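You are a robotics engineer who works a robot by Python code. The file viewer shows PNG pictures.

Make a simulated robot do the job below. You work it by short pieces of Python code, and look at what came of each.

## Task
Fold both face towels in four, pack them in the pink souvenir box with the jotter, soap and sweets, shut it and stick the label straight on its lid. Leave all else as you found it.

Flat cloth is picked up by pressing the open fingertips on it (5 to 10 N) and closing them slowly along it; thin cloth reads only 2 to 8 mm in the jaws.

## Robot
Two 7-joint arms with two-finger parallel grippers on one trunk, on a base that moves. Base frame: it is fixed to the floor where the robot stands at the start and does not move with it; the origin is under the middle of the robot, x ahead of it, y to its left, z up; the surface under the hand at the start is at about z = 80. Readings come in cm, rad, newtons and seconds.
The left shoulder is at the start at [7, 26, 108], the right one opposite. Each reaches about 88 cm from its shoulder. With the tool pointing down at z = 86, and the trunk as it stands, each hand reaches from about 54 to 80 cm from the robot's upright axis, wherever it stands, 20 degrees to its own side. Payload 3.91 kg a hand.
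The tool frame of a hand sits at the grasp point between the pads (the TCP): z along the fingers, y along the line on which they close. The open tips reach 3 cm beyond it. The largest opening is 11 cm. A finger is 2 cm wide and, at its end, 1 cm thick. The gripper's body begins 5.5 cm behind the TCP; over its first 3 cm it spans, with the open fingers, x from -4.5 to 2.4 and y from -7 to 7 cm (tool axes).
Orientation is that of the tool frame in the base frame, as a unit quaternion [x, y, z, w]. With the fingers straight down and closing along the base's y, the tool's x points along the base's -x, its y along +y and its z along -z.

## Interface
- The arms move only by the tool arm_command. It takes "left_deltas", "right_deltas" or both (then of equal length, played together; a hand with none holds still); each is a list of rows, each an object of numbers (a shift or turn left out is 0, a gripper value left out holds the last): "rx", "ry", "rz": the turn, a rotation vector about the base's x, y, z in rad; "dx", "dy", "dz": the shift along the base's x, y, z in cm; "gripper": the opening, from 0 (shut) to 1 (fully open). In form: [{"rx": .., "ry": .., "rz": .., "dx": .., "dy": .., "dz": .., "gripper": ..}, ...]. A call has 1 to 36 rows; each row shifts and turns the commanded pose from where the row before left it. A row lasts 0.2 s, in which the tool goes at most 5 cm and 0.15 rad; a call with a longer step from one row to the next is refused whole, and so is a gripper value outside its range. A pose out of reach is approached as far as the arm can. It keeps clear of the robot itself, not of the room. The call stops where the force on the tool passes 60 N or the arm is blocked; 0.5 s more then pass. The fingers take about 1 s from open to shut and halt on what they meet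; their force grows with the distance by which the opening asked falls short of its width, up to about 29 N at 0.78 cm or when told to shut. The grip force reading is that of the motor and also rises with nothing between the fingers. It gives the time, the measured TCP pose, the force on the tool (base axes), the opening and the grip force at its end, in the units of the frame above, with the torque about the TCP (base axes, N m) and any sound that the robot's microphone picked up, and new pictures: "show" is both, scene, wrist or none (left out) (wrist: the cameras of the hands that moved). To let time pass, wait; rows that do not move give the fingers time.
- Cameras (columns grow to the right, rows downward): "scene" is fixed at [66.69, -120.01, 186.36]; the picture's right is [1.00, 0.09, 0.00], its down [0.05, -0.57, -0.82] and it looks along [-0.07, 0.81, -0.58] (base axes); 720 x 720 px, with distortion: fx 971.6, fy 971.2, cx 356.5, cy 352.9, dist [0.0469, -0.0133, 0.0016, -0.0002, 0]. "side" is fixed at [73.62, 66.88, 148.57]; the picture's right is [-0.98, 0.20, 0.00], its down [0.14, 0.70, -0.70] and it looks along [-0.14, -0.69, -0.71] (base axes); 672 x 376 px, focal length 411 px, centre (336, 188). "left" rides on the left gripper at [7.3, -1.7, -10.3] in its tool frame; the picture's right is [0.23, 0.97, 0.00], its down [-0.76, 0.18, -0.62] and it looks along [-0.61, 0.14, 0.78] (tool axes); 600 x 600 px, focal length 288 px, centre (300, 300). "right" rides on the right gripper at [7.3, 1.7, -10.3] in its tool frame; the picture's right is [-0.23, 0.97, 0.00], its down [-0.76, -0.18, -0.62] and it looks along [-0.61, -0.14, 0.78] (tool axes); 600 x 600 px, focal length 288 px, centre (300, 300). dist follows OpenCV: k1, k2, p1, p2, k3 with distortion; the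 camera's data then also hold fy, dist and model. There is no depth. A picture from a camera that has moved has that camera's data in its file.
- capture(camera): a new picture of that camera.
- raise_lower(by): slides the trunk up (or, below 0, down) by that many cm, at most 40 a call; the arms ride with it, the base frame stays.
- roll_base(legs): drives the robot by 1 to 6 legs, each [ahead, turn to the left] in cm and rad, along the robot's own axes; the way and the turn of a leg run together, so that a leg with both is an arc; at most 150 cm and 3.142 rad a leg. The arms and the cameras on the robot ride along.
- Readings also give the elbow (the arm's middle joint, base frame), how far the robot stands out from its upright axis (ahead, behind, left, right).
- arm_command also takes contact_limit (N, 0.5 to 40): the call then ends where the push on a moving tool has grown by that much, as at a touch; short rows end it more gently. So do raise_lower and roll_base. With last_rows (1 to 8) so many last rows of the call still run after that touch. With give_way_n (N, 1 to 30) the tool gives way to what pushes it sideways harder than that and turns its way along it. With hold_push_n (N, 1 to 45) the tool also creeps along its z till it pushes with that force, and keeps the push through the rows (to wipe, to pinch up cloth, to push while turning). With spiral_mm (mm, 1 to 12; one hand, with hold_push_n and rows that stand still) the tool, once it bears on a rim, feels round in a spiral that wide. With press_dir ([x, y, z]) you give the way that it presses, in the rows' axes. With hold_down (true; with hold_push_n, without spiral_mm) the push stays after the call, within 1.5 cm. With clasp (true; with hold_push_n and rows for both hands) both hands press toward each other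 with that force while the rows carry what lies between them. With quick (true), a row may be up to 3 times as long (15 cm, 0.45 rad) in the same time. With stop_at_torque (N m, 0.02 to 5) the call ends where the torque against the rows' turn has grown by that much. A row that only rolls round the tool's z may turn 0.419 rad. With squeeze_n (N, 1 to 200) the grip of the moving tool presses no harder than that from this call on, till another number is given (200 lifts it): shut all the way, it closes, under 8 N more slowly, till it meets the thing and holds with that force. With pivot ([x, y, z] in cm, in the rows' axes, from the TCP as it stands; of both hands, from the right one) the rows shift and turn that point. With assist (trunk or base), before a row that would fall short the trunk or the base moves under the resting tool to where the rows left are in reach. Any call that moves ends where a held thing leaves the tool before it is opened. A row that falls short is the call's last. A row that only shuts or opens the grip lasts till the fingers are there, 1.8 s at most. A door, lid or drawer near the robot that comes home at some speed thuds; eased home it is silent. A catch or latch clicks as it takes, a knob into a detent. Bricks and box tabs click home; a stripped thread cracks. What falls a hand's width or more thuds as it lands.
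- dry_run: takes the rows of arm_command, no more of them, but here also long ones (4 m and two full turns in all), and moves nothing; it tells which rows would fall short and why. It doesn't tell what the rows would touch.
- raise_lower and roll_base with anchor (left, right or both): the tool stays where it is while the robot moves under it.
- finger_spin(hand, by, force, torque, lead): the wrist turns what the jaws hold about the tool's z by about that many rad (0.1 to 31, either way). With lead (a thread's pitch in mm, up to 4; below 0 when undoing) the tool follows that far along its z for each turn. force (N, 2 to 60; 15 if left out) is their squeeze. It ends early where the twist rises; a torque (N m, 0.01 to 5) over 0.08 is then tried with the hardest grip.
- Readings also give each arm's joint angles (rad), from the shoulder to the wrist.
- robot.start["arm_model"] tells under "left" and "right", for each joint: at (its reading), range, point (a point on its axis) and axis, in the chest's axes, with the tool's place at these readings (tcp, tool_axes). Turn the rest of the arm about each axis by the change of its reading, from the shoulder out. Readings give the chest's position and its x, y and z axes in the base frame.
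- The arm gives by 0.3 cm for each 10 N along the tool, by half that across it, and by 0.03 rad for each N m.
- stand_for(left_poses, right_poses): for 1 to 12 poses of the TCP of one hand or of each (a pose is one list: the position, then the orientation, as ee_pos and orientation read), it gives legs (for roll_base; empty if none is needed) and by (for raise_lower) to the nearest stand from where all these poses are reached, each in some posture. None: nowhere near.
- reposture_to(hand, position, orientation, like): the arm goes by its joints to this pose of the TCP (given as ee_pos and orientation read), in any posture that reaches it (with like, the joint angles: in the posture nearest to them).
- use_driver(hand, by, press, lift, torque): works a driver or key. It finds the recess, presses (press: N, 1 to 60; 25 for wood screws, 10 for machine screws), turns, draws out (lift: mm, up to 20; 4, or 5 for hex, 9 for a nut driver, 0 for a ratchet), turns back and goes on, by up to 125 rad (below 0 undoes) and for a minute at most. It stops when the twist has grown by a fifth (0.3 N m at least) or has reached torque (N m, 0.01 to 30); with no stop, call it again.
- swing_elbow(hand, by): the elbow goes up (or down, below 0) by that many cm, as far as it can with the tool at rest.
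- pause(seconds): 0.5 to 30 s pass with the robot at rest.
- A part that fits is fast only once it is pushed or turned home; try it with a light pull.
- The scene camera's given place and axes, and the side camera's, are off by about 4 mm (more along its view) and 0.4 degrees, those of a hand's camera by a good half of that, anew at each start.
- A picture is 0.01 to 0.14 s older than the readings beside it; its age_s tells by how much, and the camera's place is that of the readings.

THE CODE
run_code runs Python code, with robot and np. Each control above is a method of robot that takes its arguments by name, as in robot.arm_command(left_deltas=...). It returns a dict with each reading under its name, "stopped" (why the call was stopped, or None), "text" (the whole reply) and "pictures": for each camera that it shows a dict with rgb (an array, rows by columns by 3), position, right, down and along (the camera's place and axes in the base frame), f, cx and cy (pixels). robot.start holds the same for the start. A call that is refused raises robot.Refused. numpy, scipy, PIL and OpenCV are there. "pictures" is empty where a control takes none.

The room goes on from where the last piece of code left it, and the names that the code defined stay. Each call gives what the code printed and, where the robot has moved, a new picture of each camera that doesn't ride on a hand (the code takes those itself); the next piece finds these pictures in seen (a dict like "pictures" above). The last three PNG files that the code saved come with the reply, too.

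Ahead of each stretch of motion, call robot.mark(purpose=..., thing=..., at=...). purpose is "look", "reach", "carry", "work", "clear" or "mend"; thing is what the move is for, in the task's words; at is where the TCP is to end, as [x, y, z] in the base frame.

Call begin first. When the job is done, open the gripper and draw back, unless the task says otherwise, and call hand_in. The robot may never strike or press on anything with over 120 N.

Request:
begin()

```text
The code runs in /workdir/runs/start0.
time_s: 0.0
left_ee_pos: [56.87, 27.84, 102.68]
left_orientation: [0.0, 1.0, 0.0, -0.001]
left_contact_force: [0.0, 0.0, 0.0]
left_wrist_torque: [0.0, 0.0, 0.0]
left_opening: 11.0
left_grip_force: 0.2
left_joint angles: [2.311, 0.419, -2.255, 1.497, -1.299, 0.686, 2.508]
left_elbow: [34.6, 39.2, 130.6]
right_ee_pos: [55.24, -19.73, 102.53]
right_orientation: [0.0, 1.0, 0.0, -0.002]
right_contact_force: [0.0, 0.0, 0.0]
right_wrist_torque: [0.0, 0.0, 0.0]
right_opening: 11.0
right_grip_force: 0.1
right_joint angles: [2.279, 0.323, -2.119, 1.564, -1.295, 0.67, 2.719]
right_elbow: [35.9, -35.5, 130.7]
trunk travel left (down, up): [-59.0, 35.0]
robot x, y, heading: [0.28, 0.2, -0.003]
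stands out: [62.0, 28.0, 48.0, 43.0]
chest position: [0.02, 0.0, 108.02]
chest axes: [[1.0, 0.0, -0.0002], [0.0, 1.0, 0.0], [0.0002, 0.0, 1.0]]
at 0 s; pictures: scene, side
```

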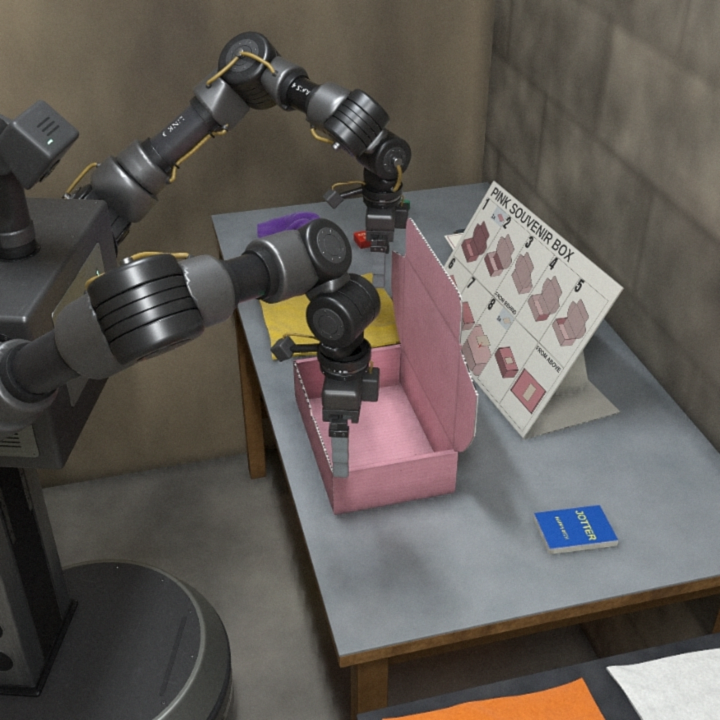

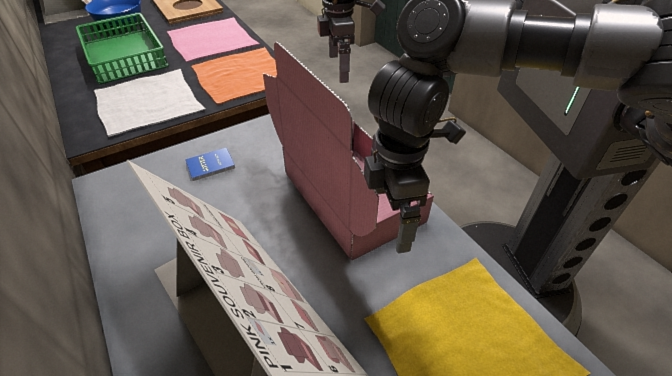

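```python
from PIL import Image
import json
print(robot.start.keys())
for c in ['left','right','scene','side']:
    r=robot.capture(camera=c)
    print(r.keys())
    p=r['pictures'][c]
    print(c,{k:v for k,v in p.items() if k!='rgb'})
    Image.fromarray(p['rgb']).save(f'{c}0.png')
Image.open('scene0.png').crop((200,160,660,560)).resize((1380,1200),Image.LANCZOS).save('a.png')
Image.open('left0.png').resize((1200,1200),Image.LANCZOS).save('b.png')
Image.open('right0.png').resize((1200,1200),Image.LANCZOS).save('c.png')
print(robot.start['arm_model'])
```

```text
dict_keys(['stopped', 'text', 'time_s', 'left_ee_pos', 'left_orientation', 'left_contact_force', 'left_wrist_torque', 'left_opening', 'left_grip_force', 'left_joint angles', 'left_elbow', 'right_ee_pos', 'right_orientation', 'right_contact_force', 'right_wrist_torque', 'right_opening', 'right_grip_force', 'right_joint angles', 'right_elbow', 'trunk travel left (down, up)', 'robot x, y, heading', 'stands out', 'chest position', 'chest axes', 'pictures', 'arm_model'])
dict_keys(['stopped', 'text', 'taken', 'pictures'])
left {'position': array([ 49.57,  26.08, 113.08]), 'right': array([-0.2265,  0.974 ,  0.0014]), 'down': array([0.7613, 0.1762, 0.624 ]), 'along': array([ 0.6075,  0.1424, -0.7815]), 'f': 288.2, 'cx': 300.0, 'cy': 300.0, 'age_s': 0.017}
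dict_keys(['stopped', 'text', 'taken', 'pictures'])
right {'position': array([ 48.02, -18.02, 112.81]), 'right': array([0.2278, 0.9737, 0.0012]), 'down': array([ 0.7623, -0.1791,  0.622 ]), 'along': array([ 0.6059, -0.1408, -0.783 ]), 'f': 288.2, 'cx': 300.0, 'cy': 300.0, 'age_s': 0.037}
dict_keys(['stopped', 'text', 'taken', 'pictures'])
scene {'position': array([  66.69, -120.01,  186.36]), 'right': array([0.9962, 0.0873, 0.    ]), 'down': array([ 0.0504, -0.575 , -0.8166]), 'along': array([-0.0713,  0.8135, -0.5772]), 'f': 971.6, 'cx': 356.5, 'cy': 352.9, 'fy': 971.2, 'dist': array([ 0.0469, -0.0133,  0.0016, -0.0002,  0.    ]), 'model': 'radial', 'age_s': 0.055}
dict_keys(['stopped', 'text', 'taken', 'pictures'])
side {'position': array([ 73.62,  66.88, 148.57]), 'right': array([-0.9798,  0.2002,  0.    ]), 'down': array([ 0.1421,  0.6953, -0.7045]), 'along': array([-0.1411, -0.6903, -0.7097]), 'f': 410.7, 'cx': 336.0, 'cy': 188.0, 'age_s': 0.106}
{'left': {'at': [2.31116, 0.41853, -2.25514, 1.49732, -1.29905, 0.68644, 2.50874], 'range': [[-1.15192, 2.96706], [-0.40143, 2.56563], [-2.56563, 2.56563], [0.03491, 2.51327], [-1.46608, 1.46608], [-2.00713, 2.00713], [-3.00197, 3.00197]], 'point': [[6.98, 18.77, 0.01], [6.98, 26.01, 0.01], [14.64, 30.62, 7.01], [34.54, 39.19, 22.55], [52.88, 24.92, 19.68], [56.84, 27.82, 13.68], [56.83, 27.82, 8.18]], 'axis': [[0.0, -1.0, 0.0], [-0.6747, 0.0, 0.7381], [-0.6744, -0.4063, -0.6165], [0.3332, 0.5777, -0.7452], [-0.6242, -0.4573, -0.6335], [-0.5913, 0.8064, 0.0005], [0.0006, -0.0002, 1.0]], 'slides': [False, False, False, False, False, False, False], 'tcp': [56.83, 27.83, -5.32], 'tool_axes': [[-1.0, 0.0001, 0.0006], [0.0001, 1.0, 0.0002], [-0.0006, 0.0002, -1.0]]}, 'right': {'at': [2.27992, 0.32254, -2.119, 1.56451, -1.29416,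 0.66968, 2.71852], 'range': [[-1.15192, 2.96706], [-0.40143, 2.56563], [-2.56563, 2.56563], [0.03491, 2.51327], [-1.46608, 1.46608], [-2.00713, 2.00713], [-3.00197, 3.00197]], 'point': [[6.98, -18.78, 0.01], [6.98, -26.02, 0.01], [15.15, -29.62, 7.02], [35.9, -35.51, 22.7], [50.87, -17.77, 19.62], [55.24, -19.74, 13.53], [55.23, -19.74, 8.03]], 'axis': [[0.0, -1.0, 0.0], [0.6513, 0.0, -0.7588], [0.7197, -0.3171, 0.6177], [-0.4305, 0.4942, 0.7553], [0.7163, -0.3221, 0.619], [0.4108, 0.9117, -0.0009], [-0.0024, 0.0001, -1.0]], 'slides': [False, False, False, False, False, False, False], 'tcp': [55.2, -19.74, -5.46], 'tool_axes': [[-1.0, 0.0002, 0.0024], [0.0002, 1.0, 0.0001], [-0.0024, 0.0001, -1.0]]}}
at 0 s; pictures: a.png, b.png, c.png
```

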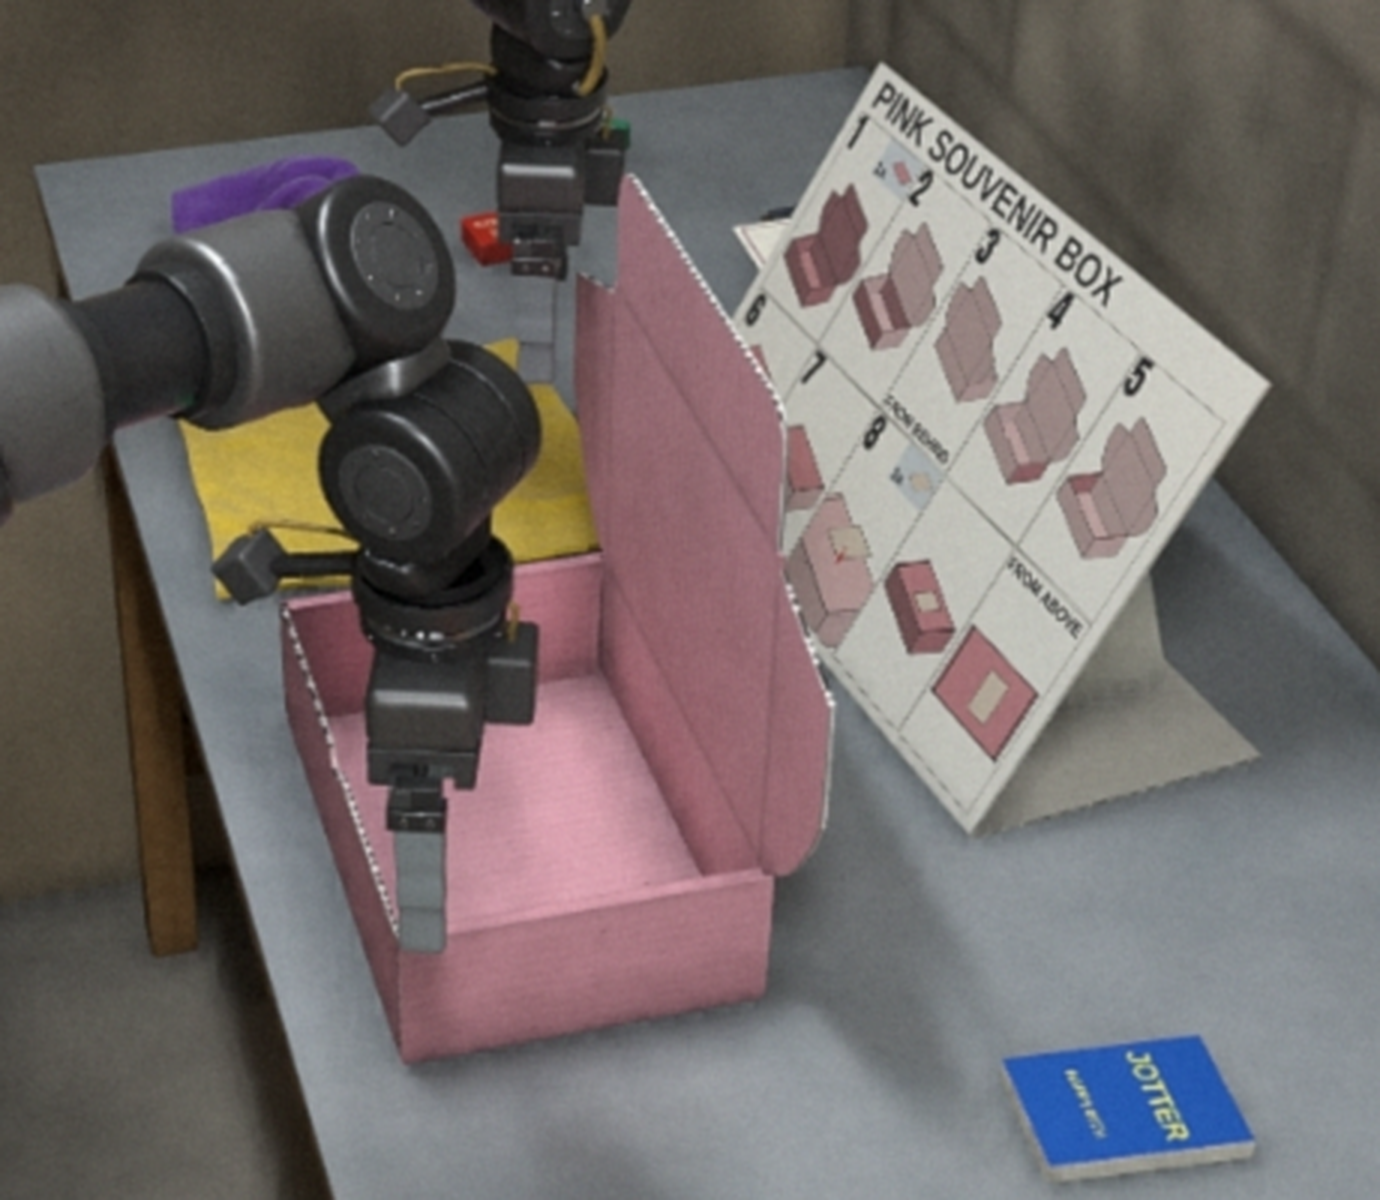

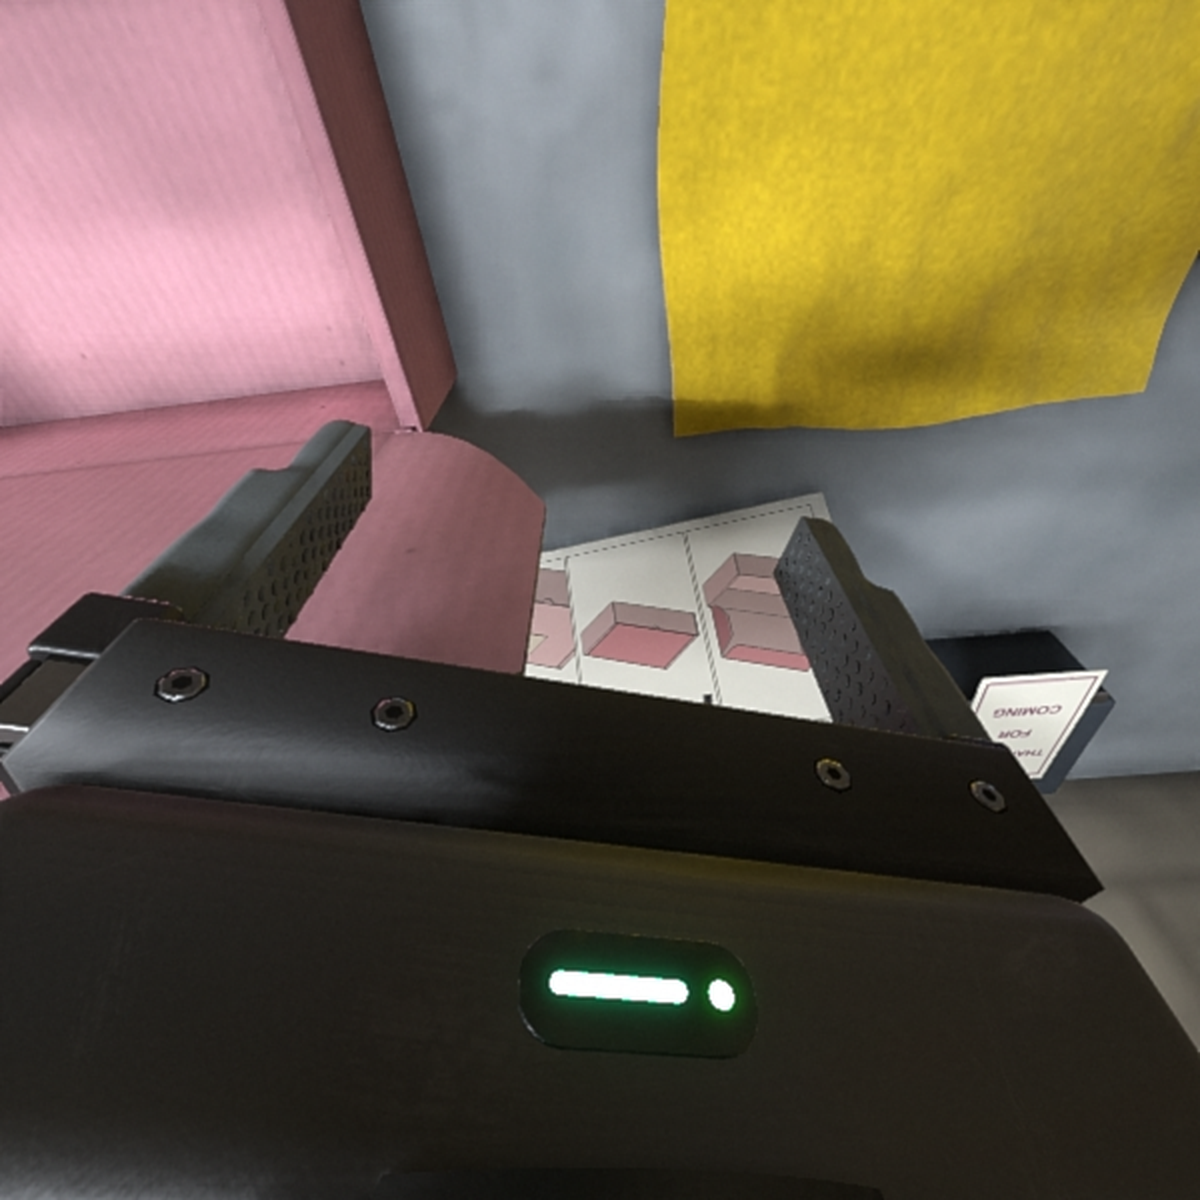

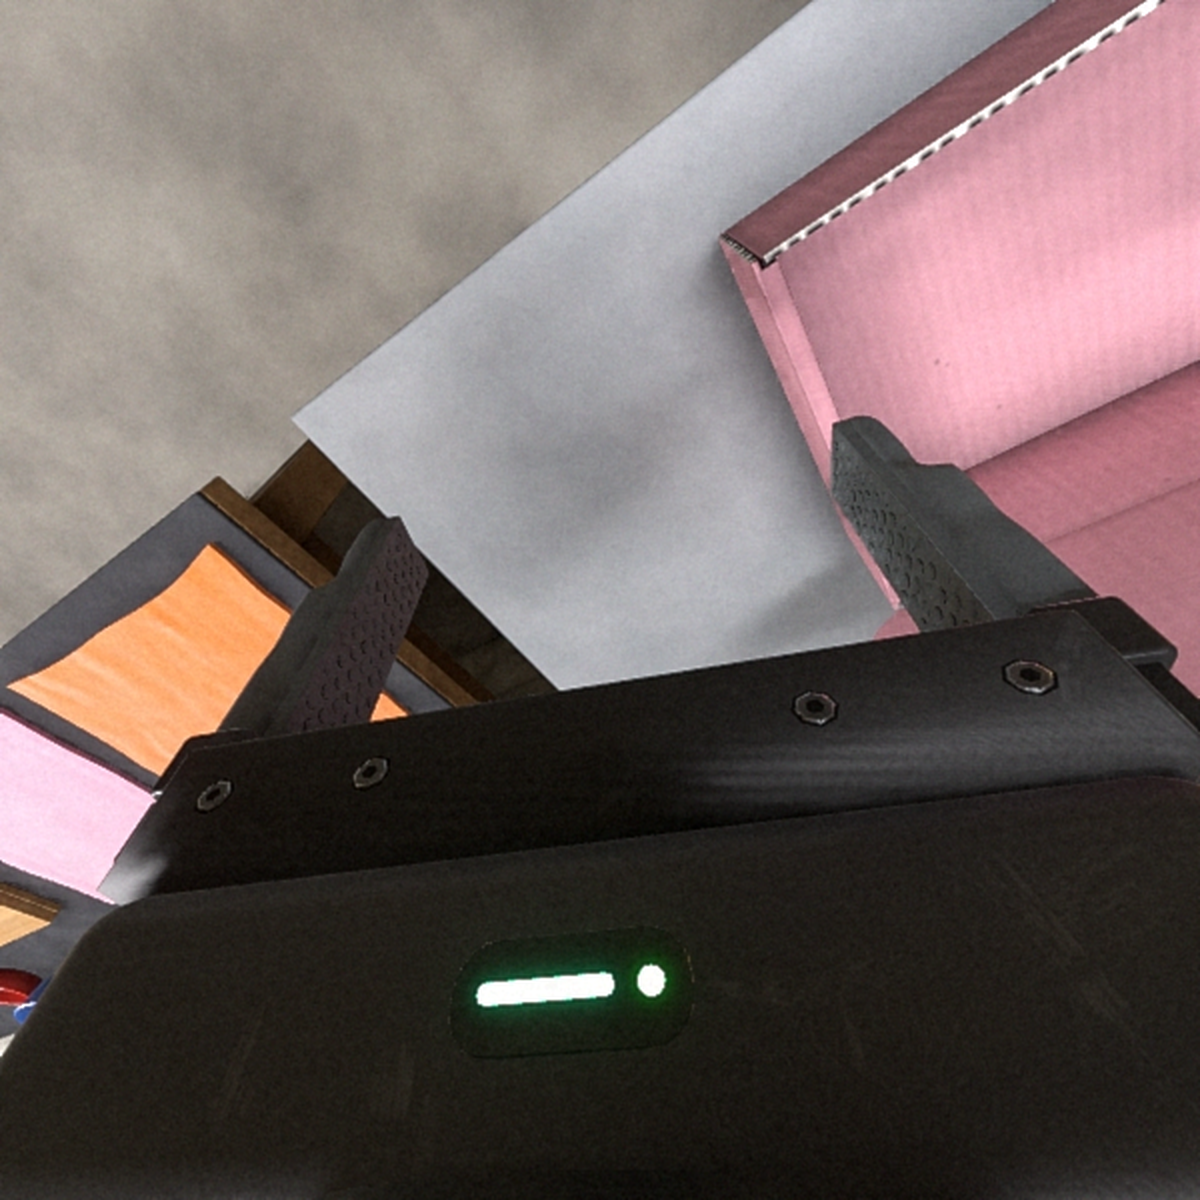

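```python
import cv2
from scipy.spatial.transform import Rotation as Rot
def cap(c):
    return robot.capture(camera=c)['pictures'][c]
def K_of(p): return np.array([[p['f'],0,p['cx']],[0,p.get('fy',p['f']),p['cy']],[0,0,1.]])
def Rc(p): return np.array([p['right'],p['down'],p['along']])
def ray(p,u,v):
    if 'dist' in p:
        q=cv2.undistortPoints(np.array([[[u,v]]],float),K_of(p),np.array(p['dist']))[0,0]
    else: q=np.array([(u-p['cx'])/p['f'],(v-p['cy'])/p['f']])
    d=Rc(p).T@np.array([q[0],q[1],1]); return d/np.linalg.norm(d)
def onz(p,u,v,z):
    d=ray(p,u,v); o=np.array(p['position']); return o+d*(z-o[2])/d[2]
def proj(p,X):
    X=np.asarray(X,float); sh=X.shape[:-1]
    c=(X.reshape(-1,3)-p['position'])@Rc(p).T
    x=c[:,0]/c[:,2]; y=c[:,1]/c[:,2]
    if 'dist' in p:
        k1,k2,p1,p2,k3=p['dist']; r2=x*x+y*y; f=1+k1*r2+k2*r2**2+k3*r2**3
        x,y=x*f+2*p1*x*y+p2*(r2+2*x*x), y*f+p1*(r2+2*y*y)+2*p2*x*y
    uv=np.stack([x*p['f']+p['cx'],y*p.get('fy',p['f'])+p['cy']],-1)
    uv[c[:,2]<=0]=-1e4
    return uv.reshape(sh+(2,))
def tri(obs):
    A=np.zeros((3,3));b=np.zeros(3)
    for p,u,v in obs:
        d=ray(p,u,v);M=np.eye(3)-np.outer(d,d);A+=M;b+=M@p['position']
    X=np.linalg.solve(A,b)
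    return X,[np.round(proj(p,X)-[u,v],1) for p,u,v in obs]
def avg(c,n=8):
    ps=[cap(c) for i in range(n)]
    p=dict(ps[-1]); p['rgb']=np.mean([q['rgb'].astype(float) for q in ps],0).round().astype(np.uint8); return p
def crop(p,box,s,name,grid=None):
    im=Image.fromarray(p['rgb']).crop(box).resize((int((box[2]-box[0])*s),int((box[3]-box[1])*s)),Image.BICUBIC)
    a=np.array(im)
    if grid:
        for u in range((box[0]//grid+1)*grid,box[2],grid):
            x=int((u-box[0]+.5)*s); cv2.line(a,(x,0),(x,8),(0,255,0),1); cv2.putText(a,str(u),(x-12,20),0,0.4,(0,255,0),1)
        for v in range((box[1]//grid+1)*grid,box[3],grid):
            y=int((v-box[1]+.5)*s); cv2.line(a,(0,y),(8,y),(0,255,0),1); cv2.putText(a,str(v),(10,y+4),0,0.4,(0,255,0),1)
    Image.fromarray(a).save(name)
def ortho(p,x0,x1,y0,y1,z,s,name=None,grid=5):
    # up = +x, left = +y
    xs=np.arange(x1,x0,-1/s); ys=np.arange(y1,y0,-1/s)
    X,Y=np.meshgrid(xs,ys,indexing='ij'); uv=proj(p,np.stack([X,Y,np.full_like(X,z)],-1)).astype(np.float32)
    a=cv2.remap(p['rgb'],uv[...,0],uv[...,1],cv2.INTER_CUBIC)
    if grid:
        ov=a.copy()
        for x in np.arange(np.ceil(x0/grid)*grid,x1,grid):
            r=int(round((x1-x)*s)); cv2.line(ov,(0,r),(a.shape[1],r),(0,255,255),1); cv2.putText(a,f'{x:g}',(2,r-2),0,0.45,(0,255,0),1);cv2.putText(ov,f'{x:g}',(2,r-2),0,0.45,(0,255,0),1)
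        for y in np.arange(np.ceil(y0/grid)*grid,y1,grid):
            c=int(round((y1-y)*s)); cv2.line(ov,(c,0),(c,a.shape[0]),(0,255,255),1); cv2.putText(a,f'{y:g}',(c+2,12),0,0.45,(0,255,0),1);cv2.putText(ov,f'{y:g}',(c+2,12),0,0.45,(0,255,0),1)
        a=cv2.addWeighted(a,0.7,ov,0.3,0)
    if name: Image.fromarray(a).save(name)
    return a
S0=avg('scene');D0=avg('side');L0=avg('left');R0=avg('right')
src=np.float32([[493.5,181],[623.5,288],[524,437],[425,300]])
# estimate 4th corner through geometry
crop(S0,(430,170,640,450),5,'a.png',20)
crop(D0,(100,140,400,376),4.5,'b.png',20)
ortho(S0,30,130,-60,110,80,8,'c.png',10)
```

```text
at 0 s; pictures: a.png, b.png, c.png
```

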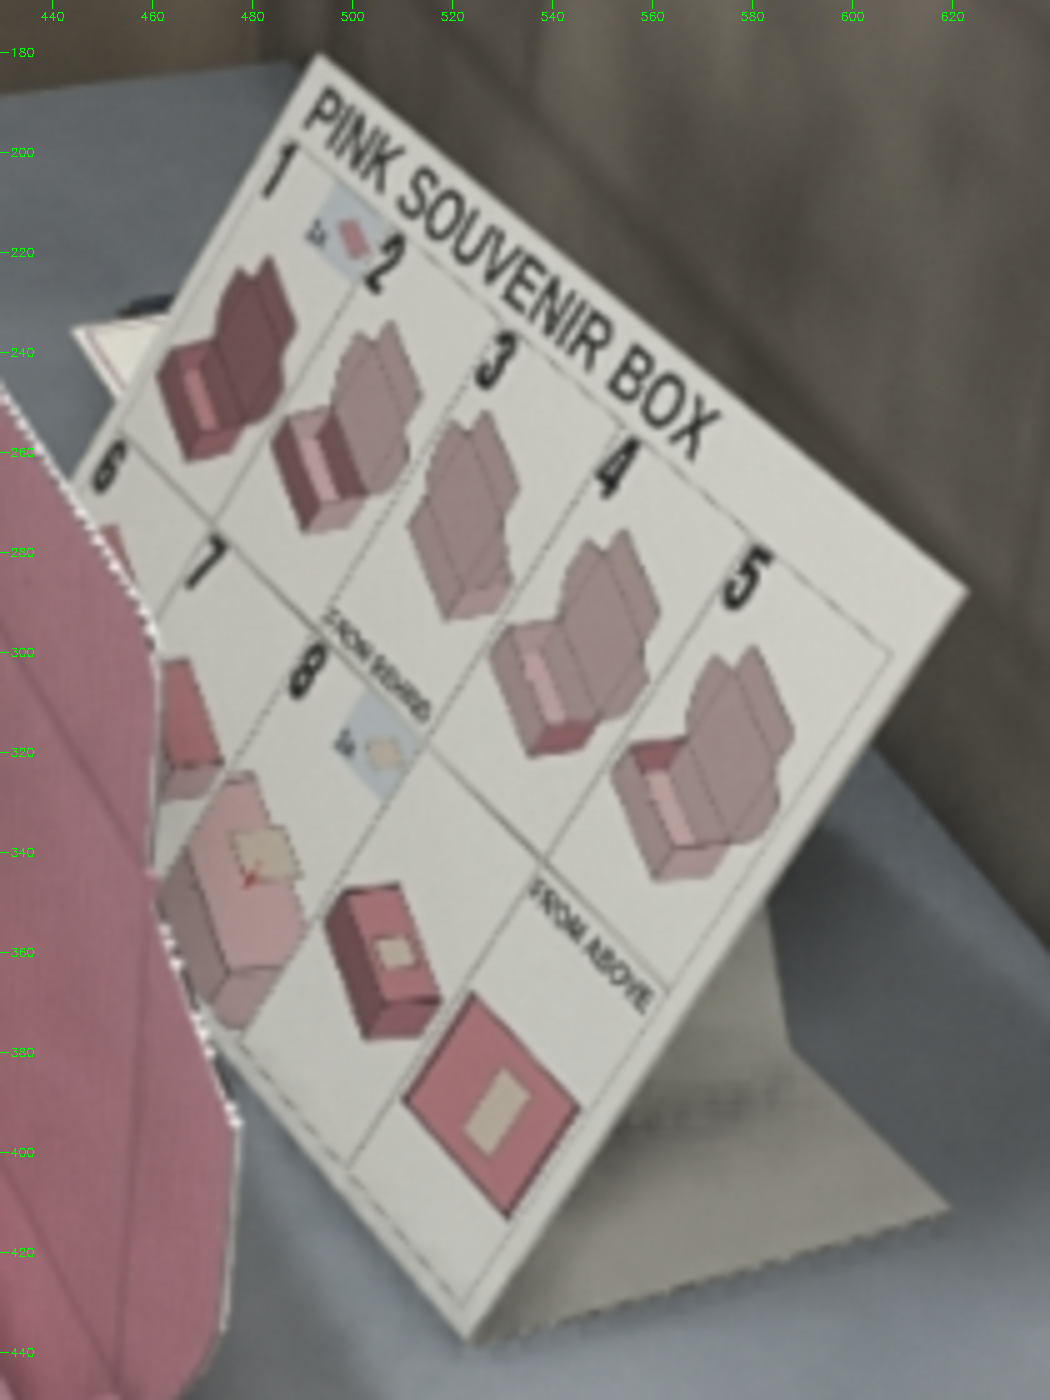

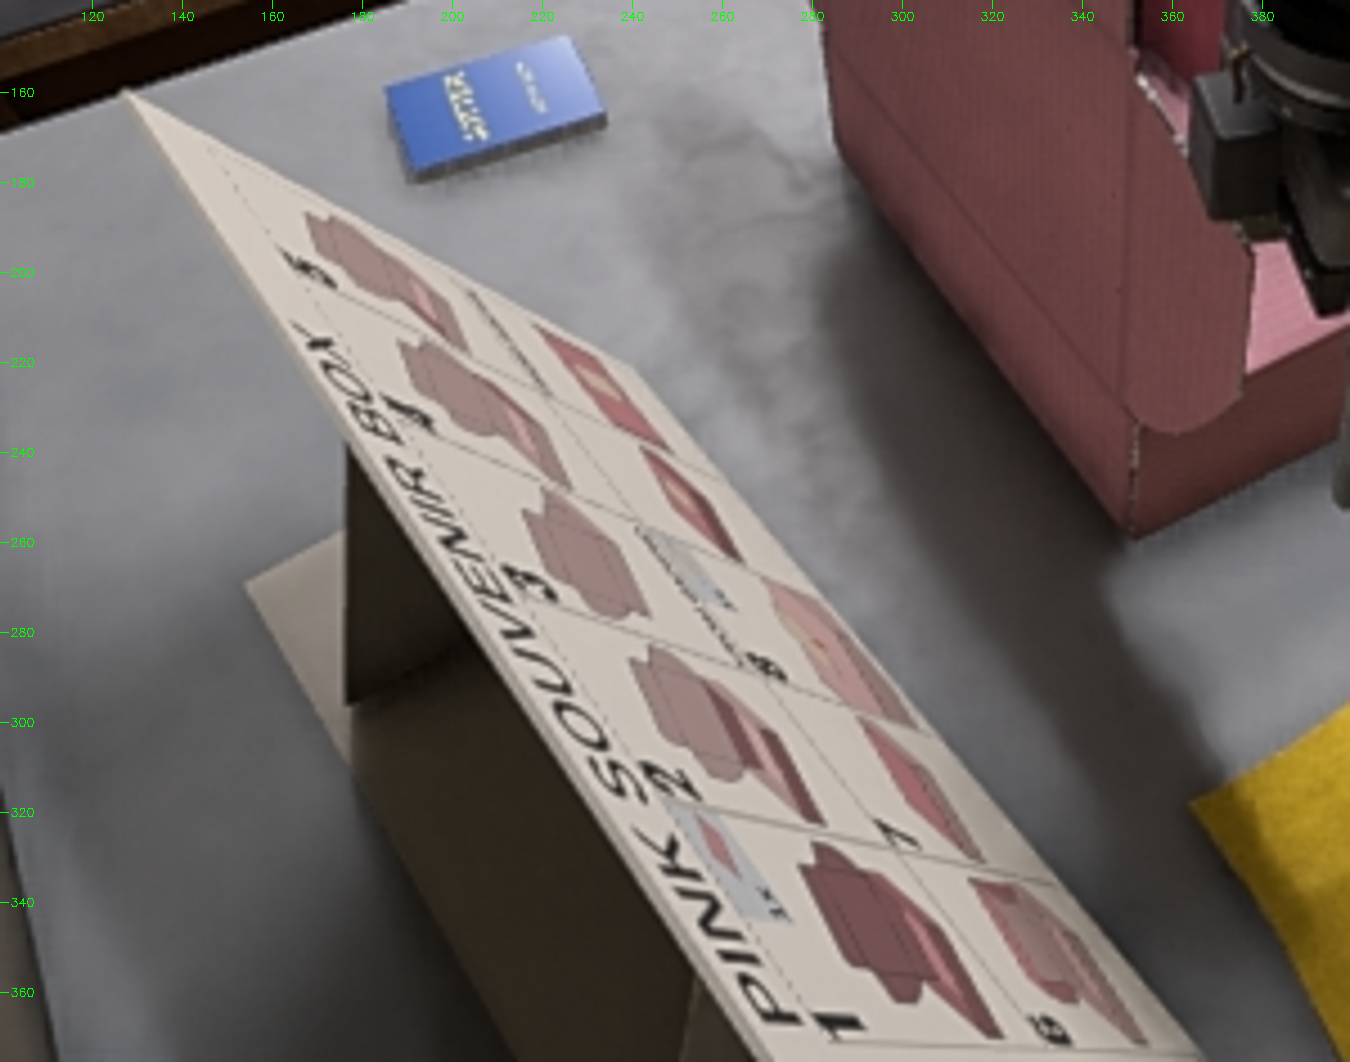

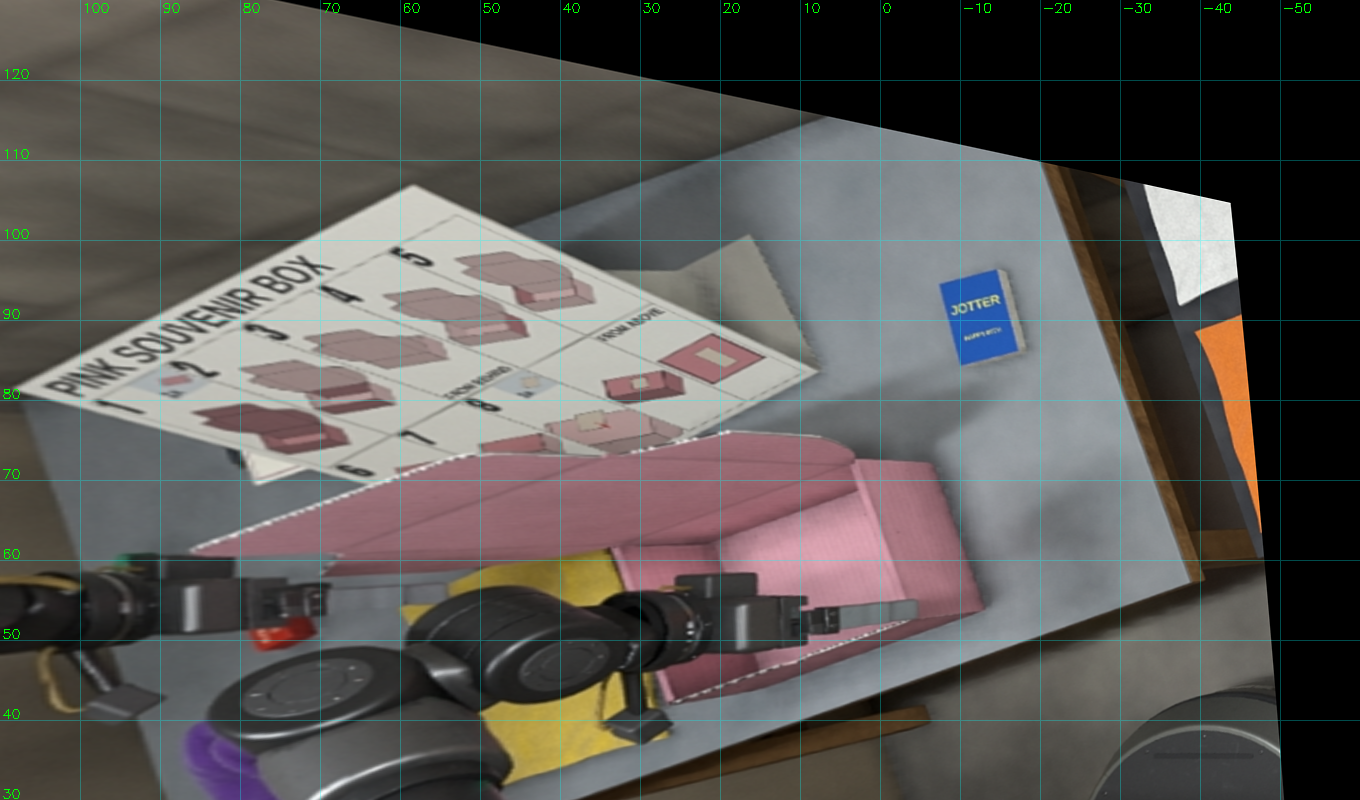

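```python
TR,e=tri([(S0,623,287.6),(D0,127,159.5)]);print(TR,e)
BR,e=tri([(S0,523.5,437.5),(D0,240.5,220.5)]);print(BR,e)
BL=onz(L0,411,246,80.2);print(BL)
TL=TR+BL-BR;print(TL,proj(S0,TL))
def rect(p,O,U,V,w,h):
    a,b=np.meshgrid(np.linspace(0,1,w),np.linspace(0,1,h))
    uv=proj(p,O+a[...,None]*U+b[...,None]*V).astype(np.float32)
    return cv2.remap(p['rgb'],uv[...,0],uv[...,1],cv2.INTER_CUBIC)
print(np.linalg.norm(TR-TL),np.linalg.norm(BL-TL))
Image.fromarray(np.vstack([rect(S0,TL,TR-TL,BL-TL,1300,800),rect(D0,TL,TR-TL,BL-TL,1300,800)])).save('a.png')
crop(S0,(200,170,480,370),5,'b.png',20)
crop(D0,(0,0,672,376),2.2,'c.png',50)
```

```text
[ 96.28804781  13.282495   106.63342708] [array([-3.4,  1.2]), array([-3.8, -0.6])]
[82.94052316  6.53223966 80.92484631] [array([-4. ,  0.1]), array([-3.1,  0.1])]
[63.39826075 43.82296051 80.2       ]
[ 76.7457854   50.57321585 105.90858077] [487.88716119 184.86823837]
42.10728302228926 29.743125029217325
at 0 s; pictures: a.png, b.png, c.png
```

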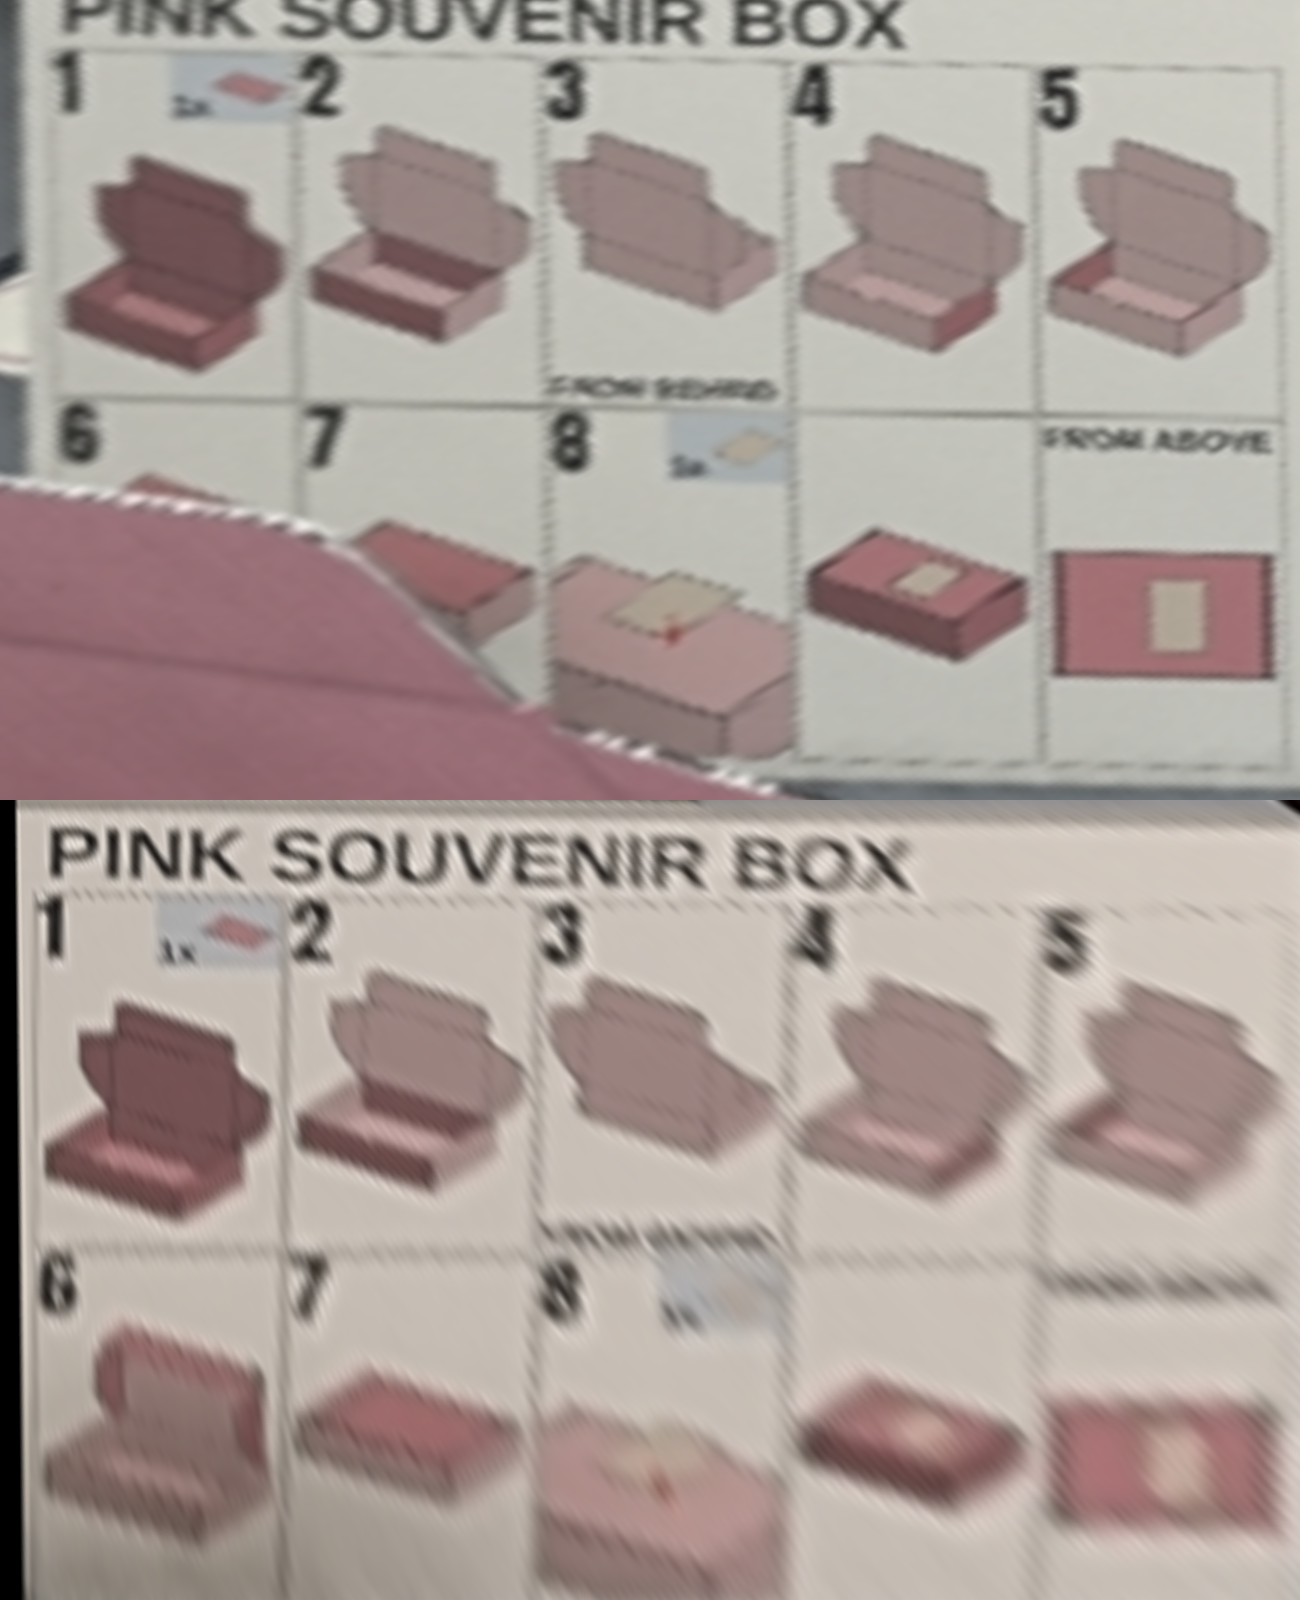

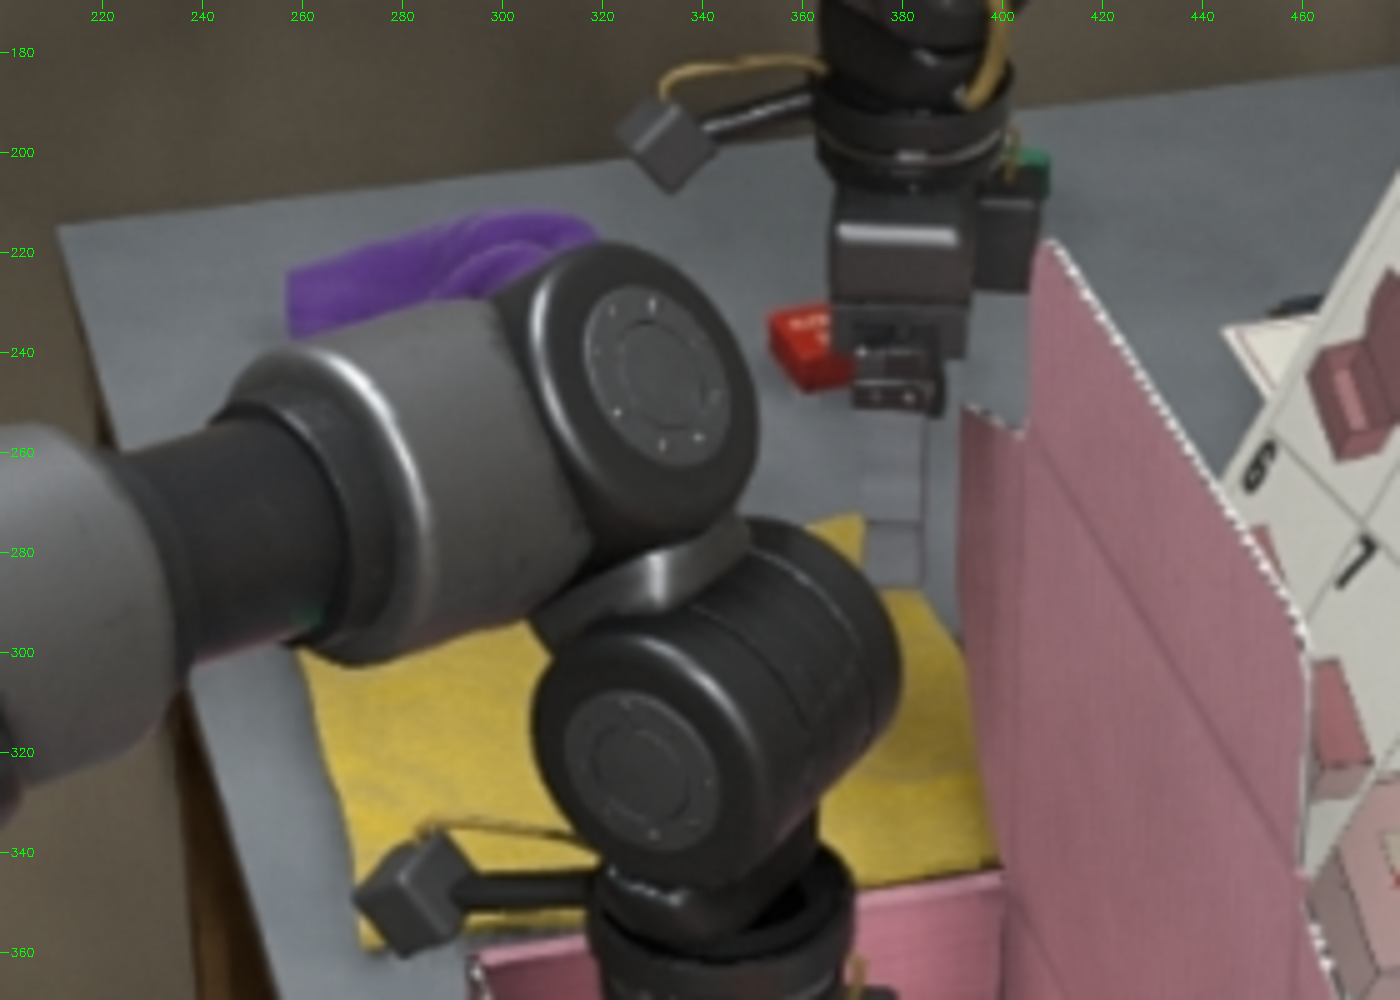

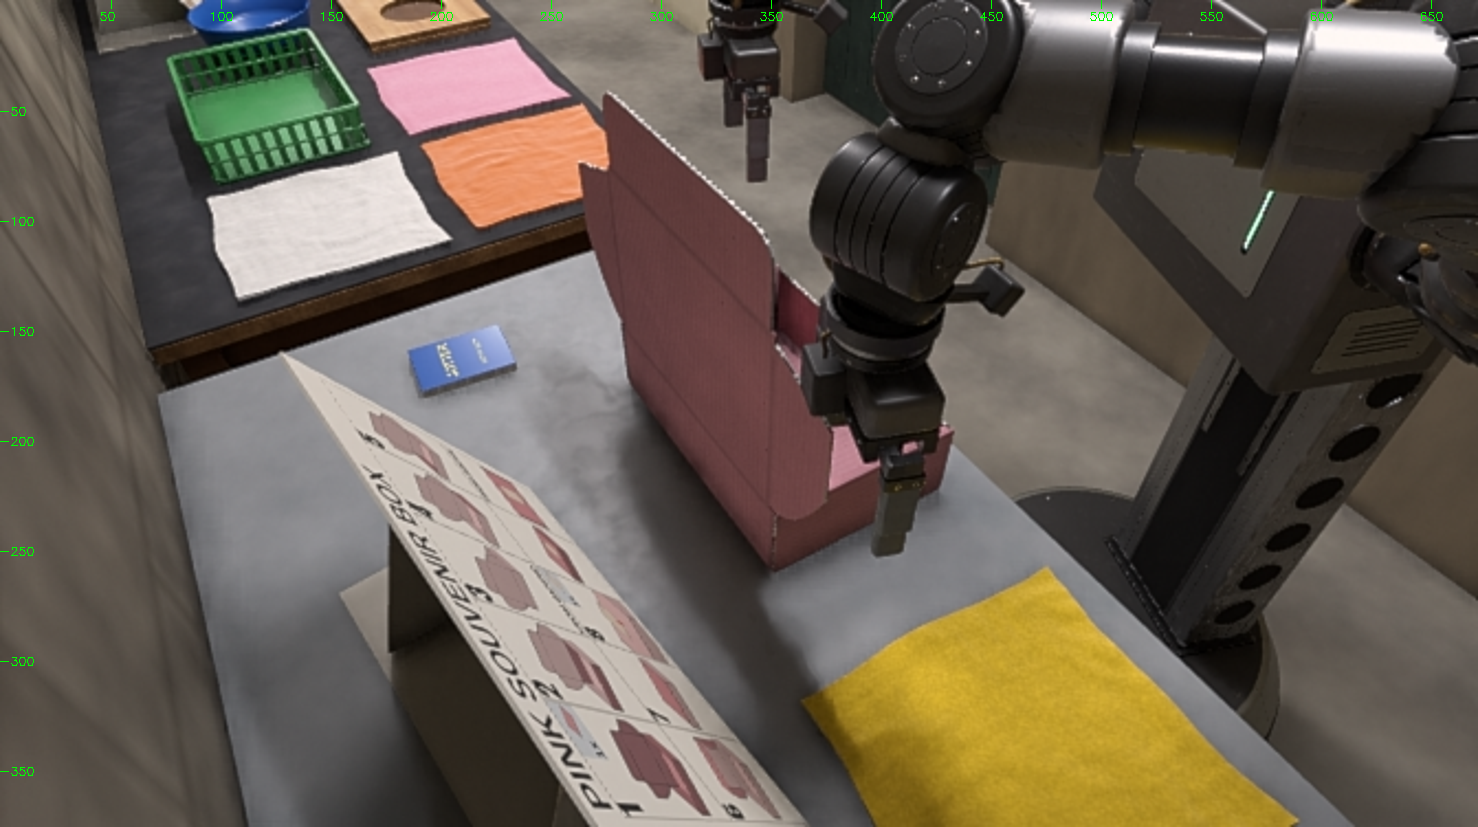

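```python
np.set_printoptions(precision=2,suppress=True,linewidth=160)
for n,uv,z in [('tbl FR',(339,656),80),('tbl FL',(211.5,214.7),80),('tbl BL',(487,181.5),80),('tblback',(719,450),80),('tblright',(719,571),80),('wall1',(45,486),0),('wall2',(245,457),0),('legFL',(257,477),0),('base',(232,680),20),('purple',(257,224),80),('purple2',(318,213),82),('red',(361,247),80),('green',(409,208),80)]:
    print(n,onz(S0,*uv,z))
for n,uv in [('tbl BR',(72.5,180)),('front',(435,203)),('front2',(615,375)),('y1',(364,318)),('y2',(476,258)),('y3',(590,373)),('boxBL',(351.5,259)),('jot',(192,180))]:
    print(n,onz(D0,*uv,80))
for n,uv in [('y1',(337.5,218)),('y4',(572,195.5)),('boxBL',(228,190))]:
    print(n,onz(L0,*uv,80))
print('tblFR',onz(R0,146,209,80),onz(R0,404,0,80),onz(R0,280,344,80))
print(onz(S0,272,359.5,80),onz(S0,372.5,272.5,80))
```

```text
tbl FR [ 57.28 -38.88  80.  ]
tbl FL [14.36 83.48 80.  ]
tbl BL [ 79.8  107.45  80.  ]
tblback [115.64   7.49  80.  ]
tblright [109.92 -19.37  80.  ]
wall1 [-36.71  71.54   0.  ]
wall2 [16.2  88.06  0.  ]
legFL [21.09 80.    0.  ]
base [31.23 -0.61 20.  ]
purple [25.88 79.8  80.  ]
purple2 [39.9  82.72 82.  ]
red [50.96 70.98 80.  ]
green [60.85 91.11 80.  ]
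tbl BR [121.38 -15.12  80.  ]
front [38.93  9.39 80.  ]
front2 [24.25 51.06 80.  ]
y1 [61.64 33.31 80.  ]
y2 [36.36 25.27 80.  ]
y3 [28.02 49.97 80.  ]
boxBL [60.96 20.49 80.  ]
jot [93.29 -9.38 80.  ]
y1 [62.04 33.64 80.  ]
y4 [53.44 58.87 80.  ]
boxBL [61.68 20.63 80.  ]
tblFR [ 56.17 -38.26  80.  ] [45.6  -8.91 80.  ] [ 81.71 -29.26  80.  ]
[37.93 26.37 80.  ] [54.36 60.02 80.  ]
at 0 s; pictures: none, as the robot has not moved
```

```python
TH=np.radians(19.3)
EU=np.array([np.cos(TH),np.sin(TH),0]);EV=np.array([-np.sin(TH),np.cos(TH),0]);EZ=np.array([0,0,1.])
RT=np.array([EU,EV,EZ]).T
def W(u,v=None,z=None):
    a=np.asarray(u,float) if v is None else np.array([u,v,z],float)
    return a@RT.T
def T(X): return np.asarray(X,float)@RT
AM=robot.start['arm_model']
def fk(hand,q,full=False):
    m=AM[hand];R=np.eye(3);t=np.zeros(3);pts=[];axs=[]
    for i in range(7):
        a=np.array(m['axis'][i]);a/=np.linalg.norm(a);p=np.array(m['point'][i])
        pts.append(R@p+t);axs.append(R@a)
        Ri=Rot.from_rotvec(a*(q[i]-m['at'][i])).as_matrix()
        t=t+R@(p-Ri@p);R=R@Ri
    ta=np.array(m['tool_axes']).T
    P=R@np.array(m['tcp'])+t
    if full: return P,R@ta,np.array(pts),np.array(axs)
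    return P,R@ta
for h in ['left','right']:
    print(np.array(AM[h]['tool_axes']), np.linalg.det(np.array(AM[h]['tool_axes'])))
    pts=np.array(AM[h]['point']);print(np.linalg.norm(np.diff(pts,axis=0),axis=1))
def ik(hand,P,R,q0,it=80):
    q=np.array(q0,float);rg=np.array(AM[hand]['range']);lo=rg[:,0]+.03;hi=rg[:,1]-.03
    for k in range(it):
        p,r,pts,axs=fk(hand,q,True)
        e=np.r_[(P-p)/30,Rot.from_matrix(R@r.T).as_rotvec()]
        if np.linalg.norm(e)<1e-3: break
        J=np.vstack([np.cross(axs,p-pts).T/30,axs.T])
        free=np.ones(7)
        for _ in range(3):
            Jf=J*free;dq=Jf.T@np.linalg.solve(Jf@Jf.T+1e-3*np.eye(6),e)
            bad=((q<=lo+1e-6)&(dq<0))|((q>=hi-1e-6)&(dq>0))
            if not bad.any():break
            free[bad]=0
        dq*=min(1,0.3/max(1e-9,np.abs(dq).max()))
        q=np.clip(q+dq,lo,hi)
    return q,np.linalg.norm(e)
RD=np.array([[-1,0,0],[0,1,0],[0,0,-1.]])
for dz in [0,10,20]:
  print('trunk',dz)
  for x in range(85,30,-5):
    s=''
    for y in range(70,-35,-5):
        q,e=ik('left',np.array([x,y,83-108-dz]),RD,AM['left']['at'],40); s+='#' if e<5e-3 else '.'
    print(x,s)
def orthoT(p,u0,u1,v0,v1,z,s,name=None,grid=5):
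    us=np.arange(u1,u0,-1/s); vs=np.arange(v1,v0,-1/s)
    U,V=np.meshgrid(us,vs,indexing='ij'); uv=proj(p,W(np.stack([U,V,np.full_like(U,z)],-1))).astype(np.float32)
    a=cv2.remap(p['rgb'],uv[...,0],uv[...,1],cv2.INTER_CUBIC)
    if grid:
        ov=a.copy()
        for x in np.arange(np.ceil(u0/grid)*grid,u1,grid):
            r=int(round((u1-x)*s)); cv2.line(ov,(0,r),(a.shape[1],r),(0,255,255),1)
            for im in (a,ov): cv2.putText(im,f'{x:g}',(2,r-2),0,0.45,(0,255,0),1)
        for y in np.arange(np.ceil(v0/grid)*grid,v1,grid):
            c=int(round((v1-y)*s)); cv2.line(ov,(c,0),(c,a.shape[0]),(0,255,255),1)
            for im in (a,ov): cv2.putText(im,f'{y:g}',(c+2,12),0,0.45,(0,255,0),1)
        a=cv2.addWeighted(a,0.7,ov,0.3,0)
    if name: Image.fromarray(a).save(name)
    return a
Image.fromarray(np.vstack([orthoT(S0,35,100,-60,80,80,10),orthoT(D0,35,100,-60,80,80,10)])).save('a.png')
```

```text
[[-1.  0.  0.]
 [ 0.  1.  0.]
 [-0.  0. -1.]] 1.00000041
[ 7.24 11.35 26.66 23.41  7.75  5.5 ]
[[-1.  0.  0.]
 [ 0.  1.  0.]
 [-0.  0. -1.]] 1.0000058099999998
[ 7.24 11.35 26.67 23.42  7.75  5.5 ]
trunk 0
85 .....................
80 .....................
75 .....................
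70 .......#####.........
65 ....###########......
60 ..##############.....
55 .###############.....
50 ###########..........
45 #########............
40 ########.............
35 ....####.............
trunk 10
85 .....................
80 .....................
75 .....................
70 .......####..........
65 ....##########.......
60 ..##############.....
55 .###############.....
50 #############..##....
45 ##########...........
40 #########............
35 ########.............
trunk 20
85 .....................
80 .....................
75 .....................
70 .....................
65 .....########........
60 ...############......
55 .###############.....
50 #################....
45 #################....
40 ###########..........
35 ##########...........
at 0 s; pictures: a.png
```

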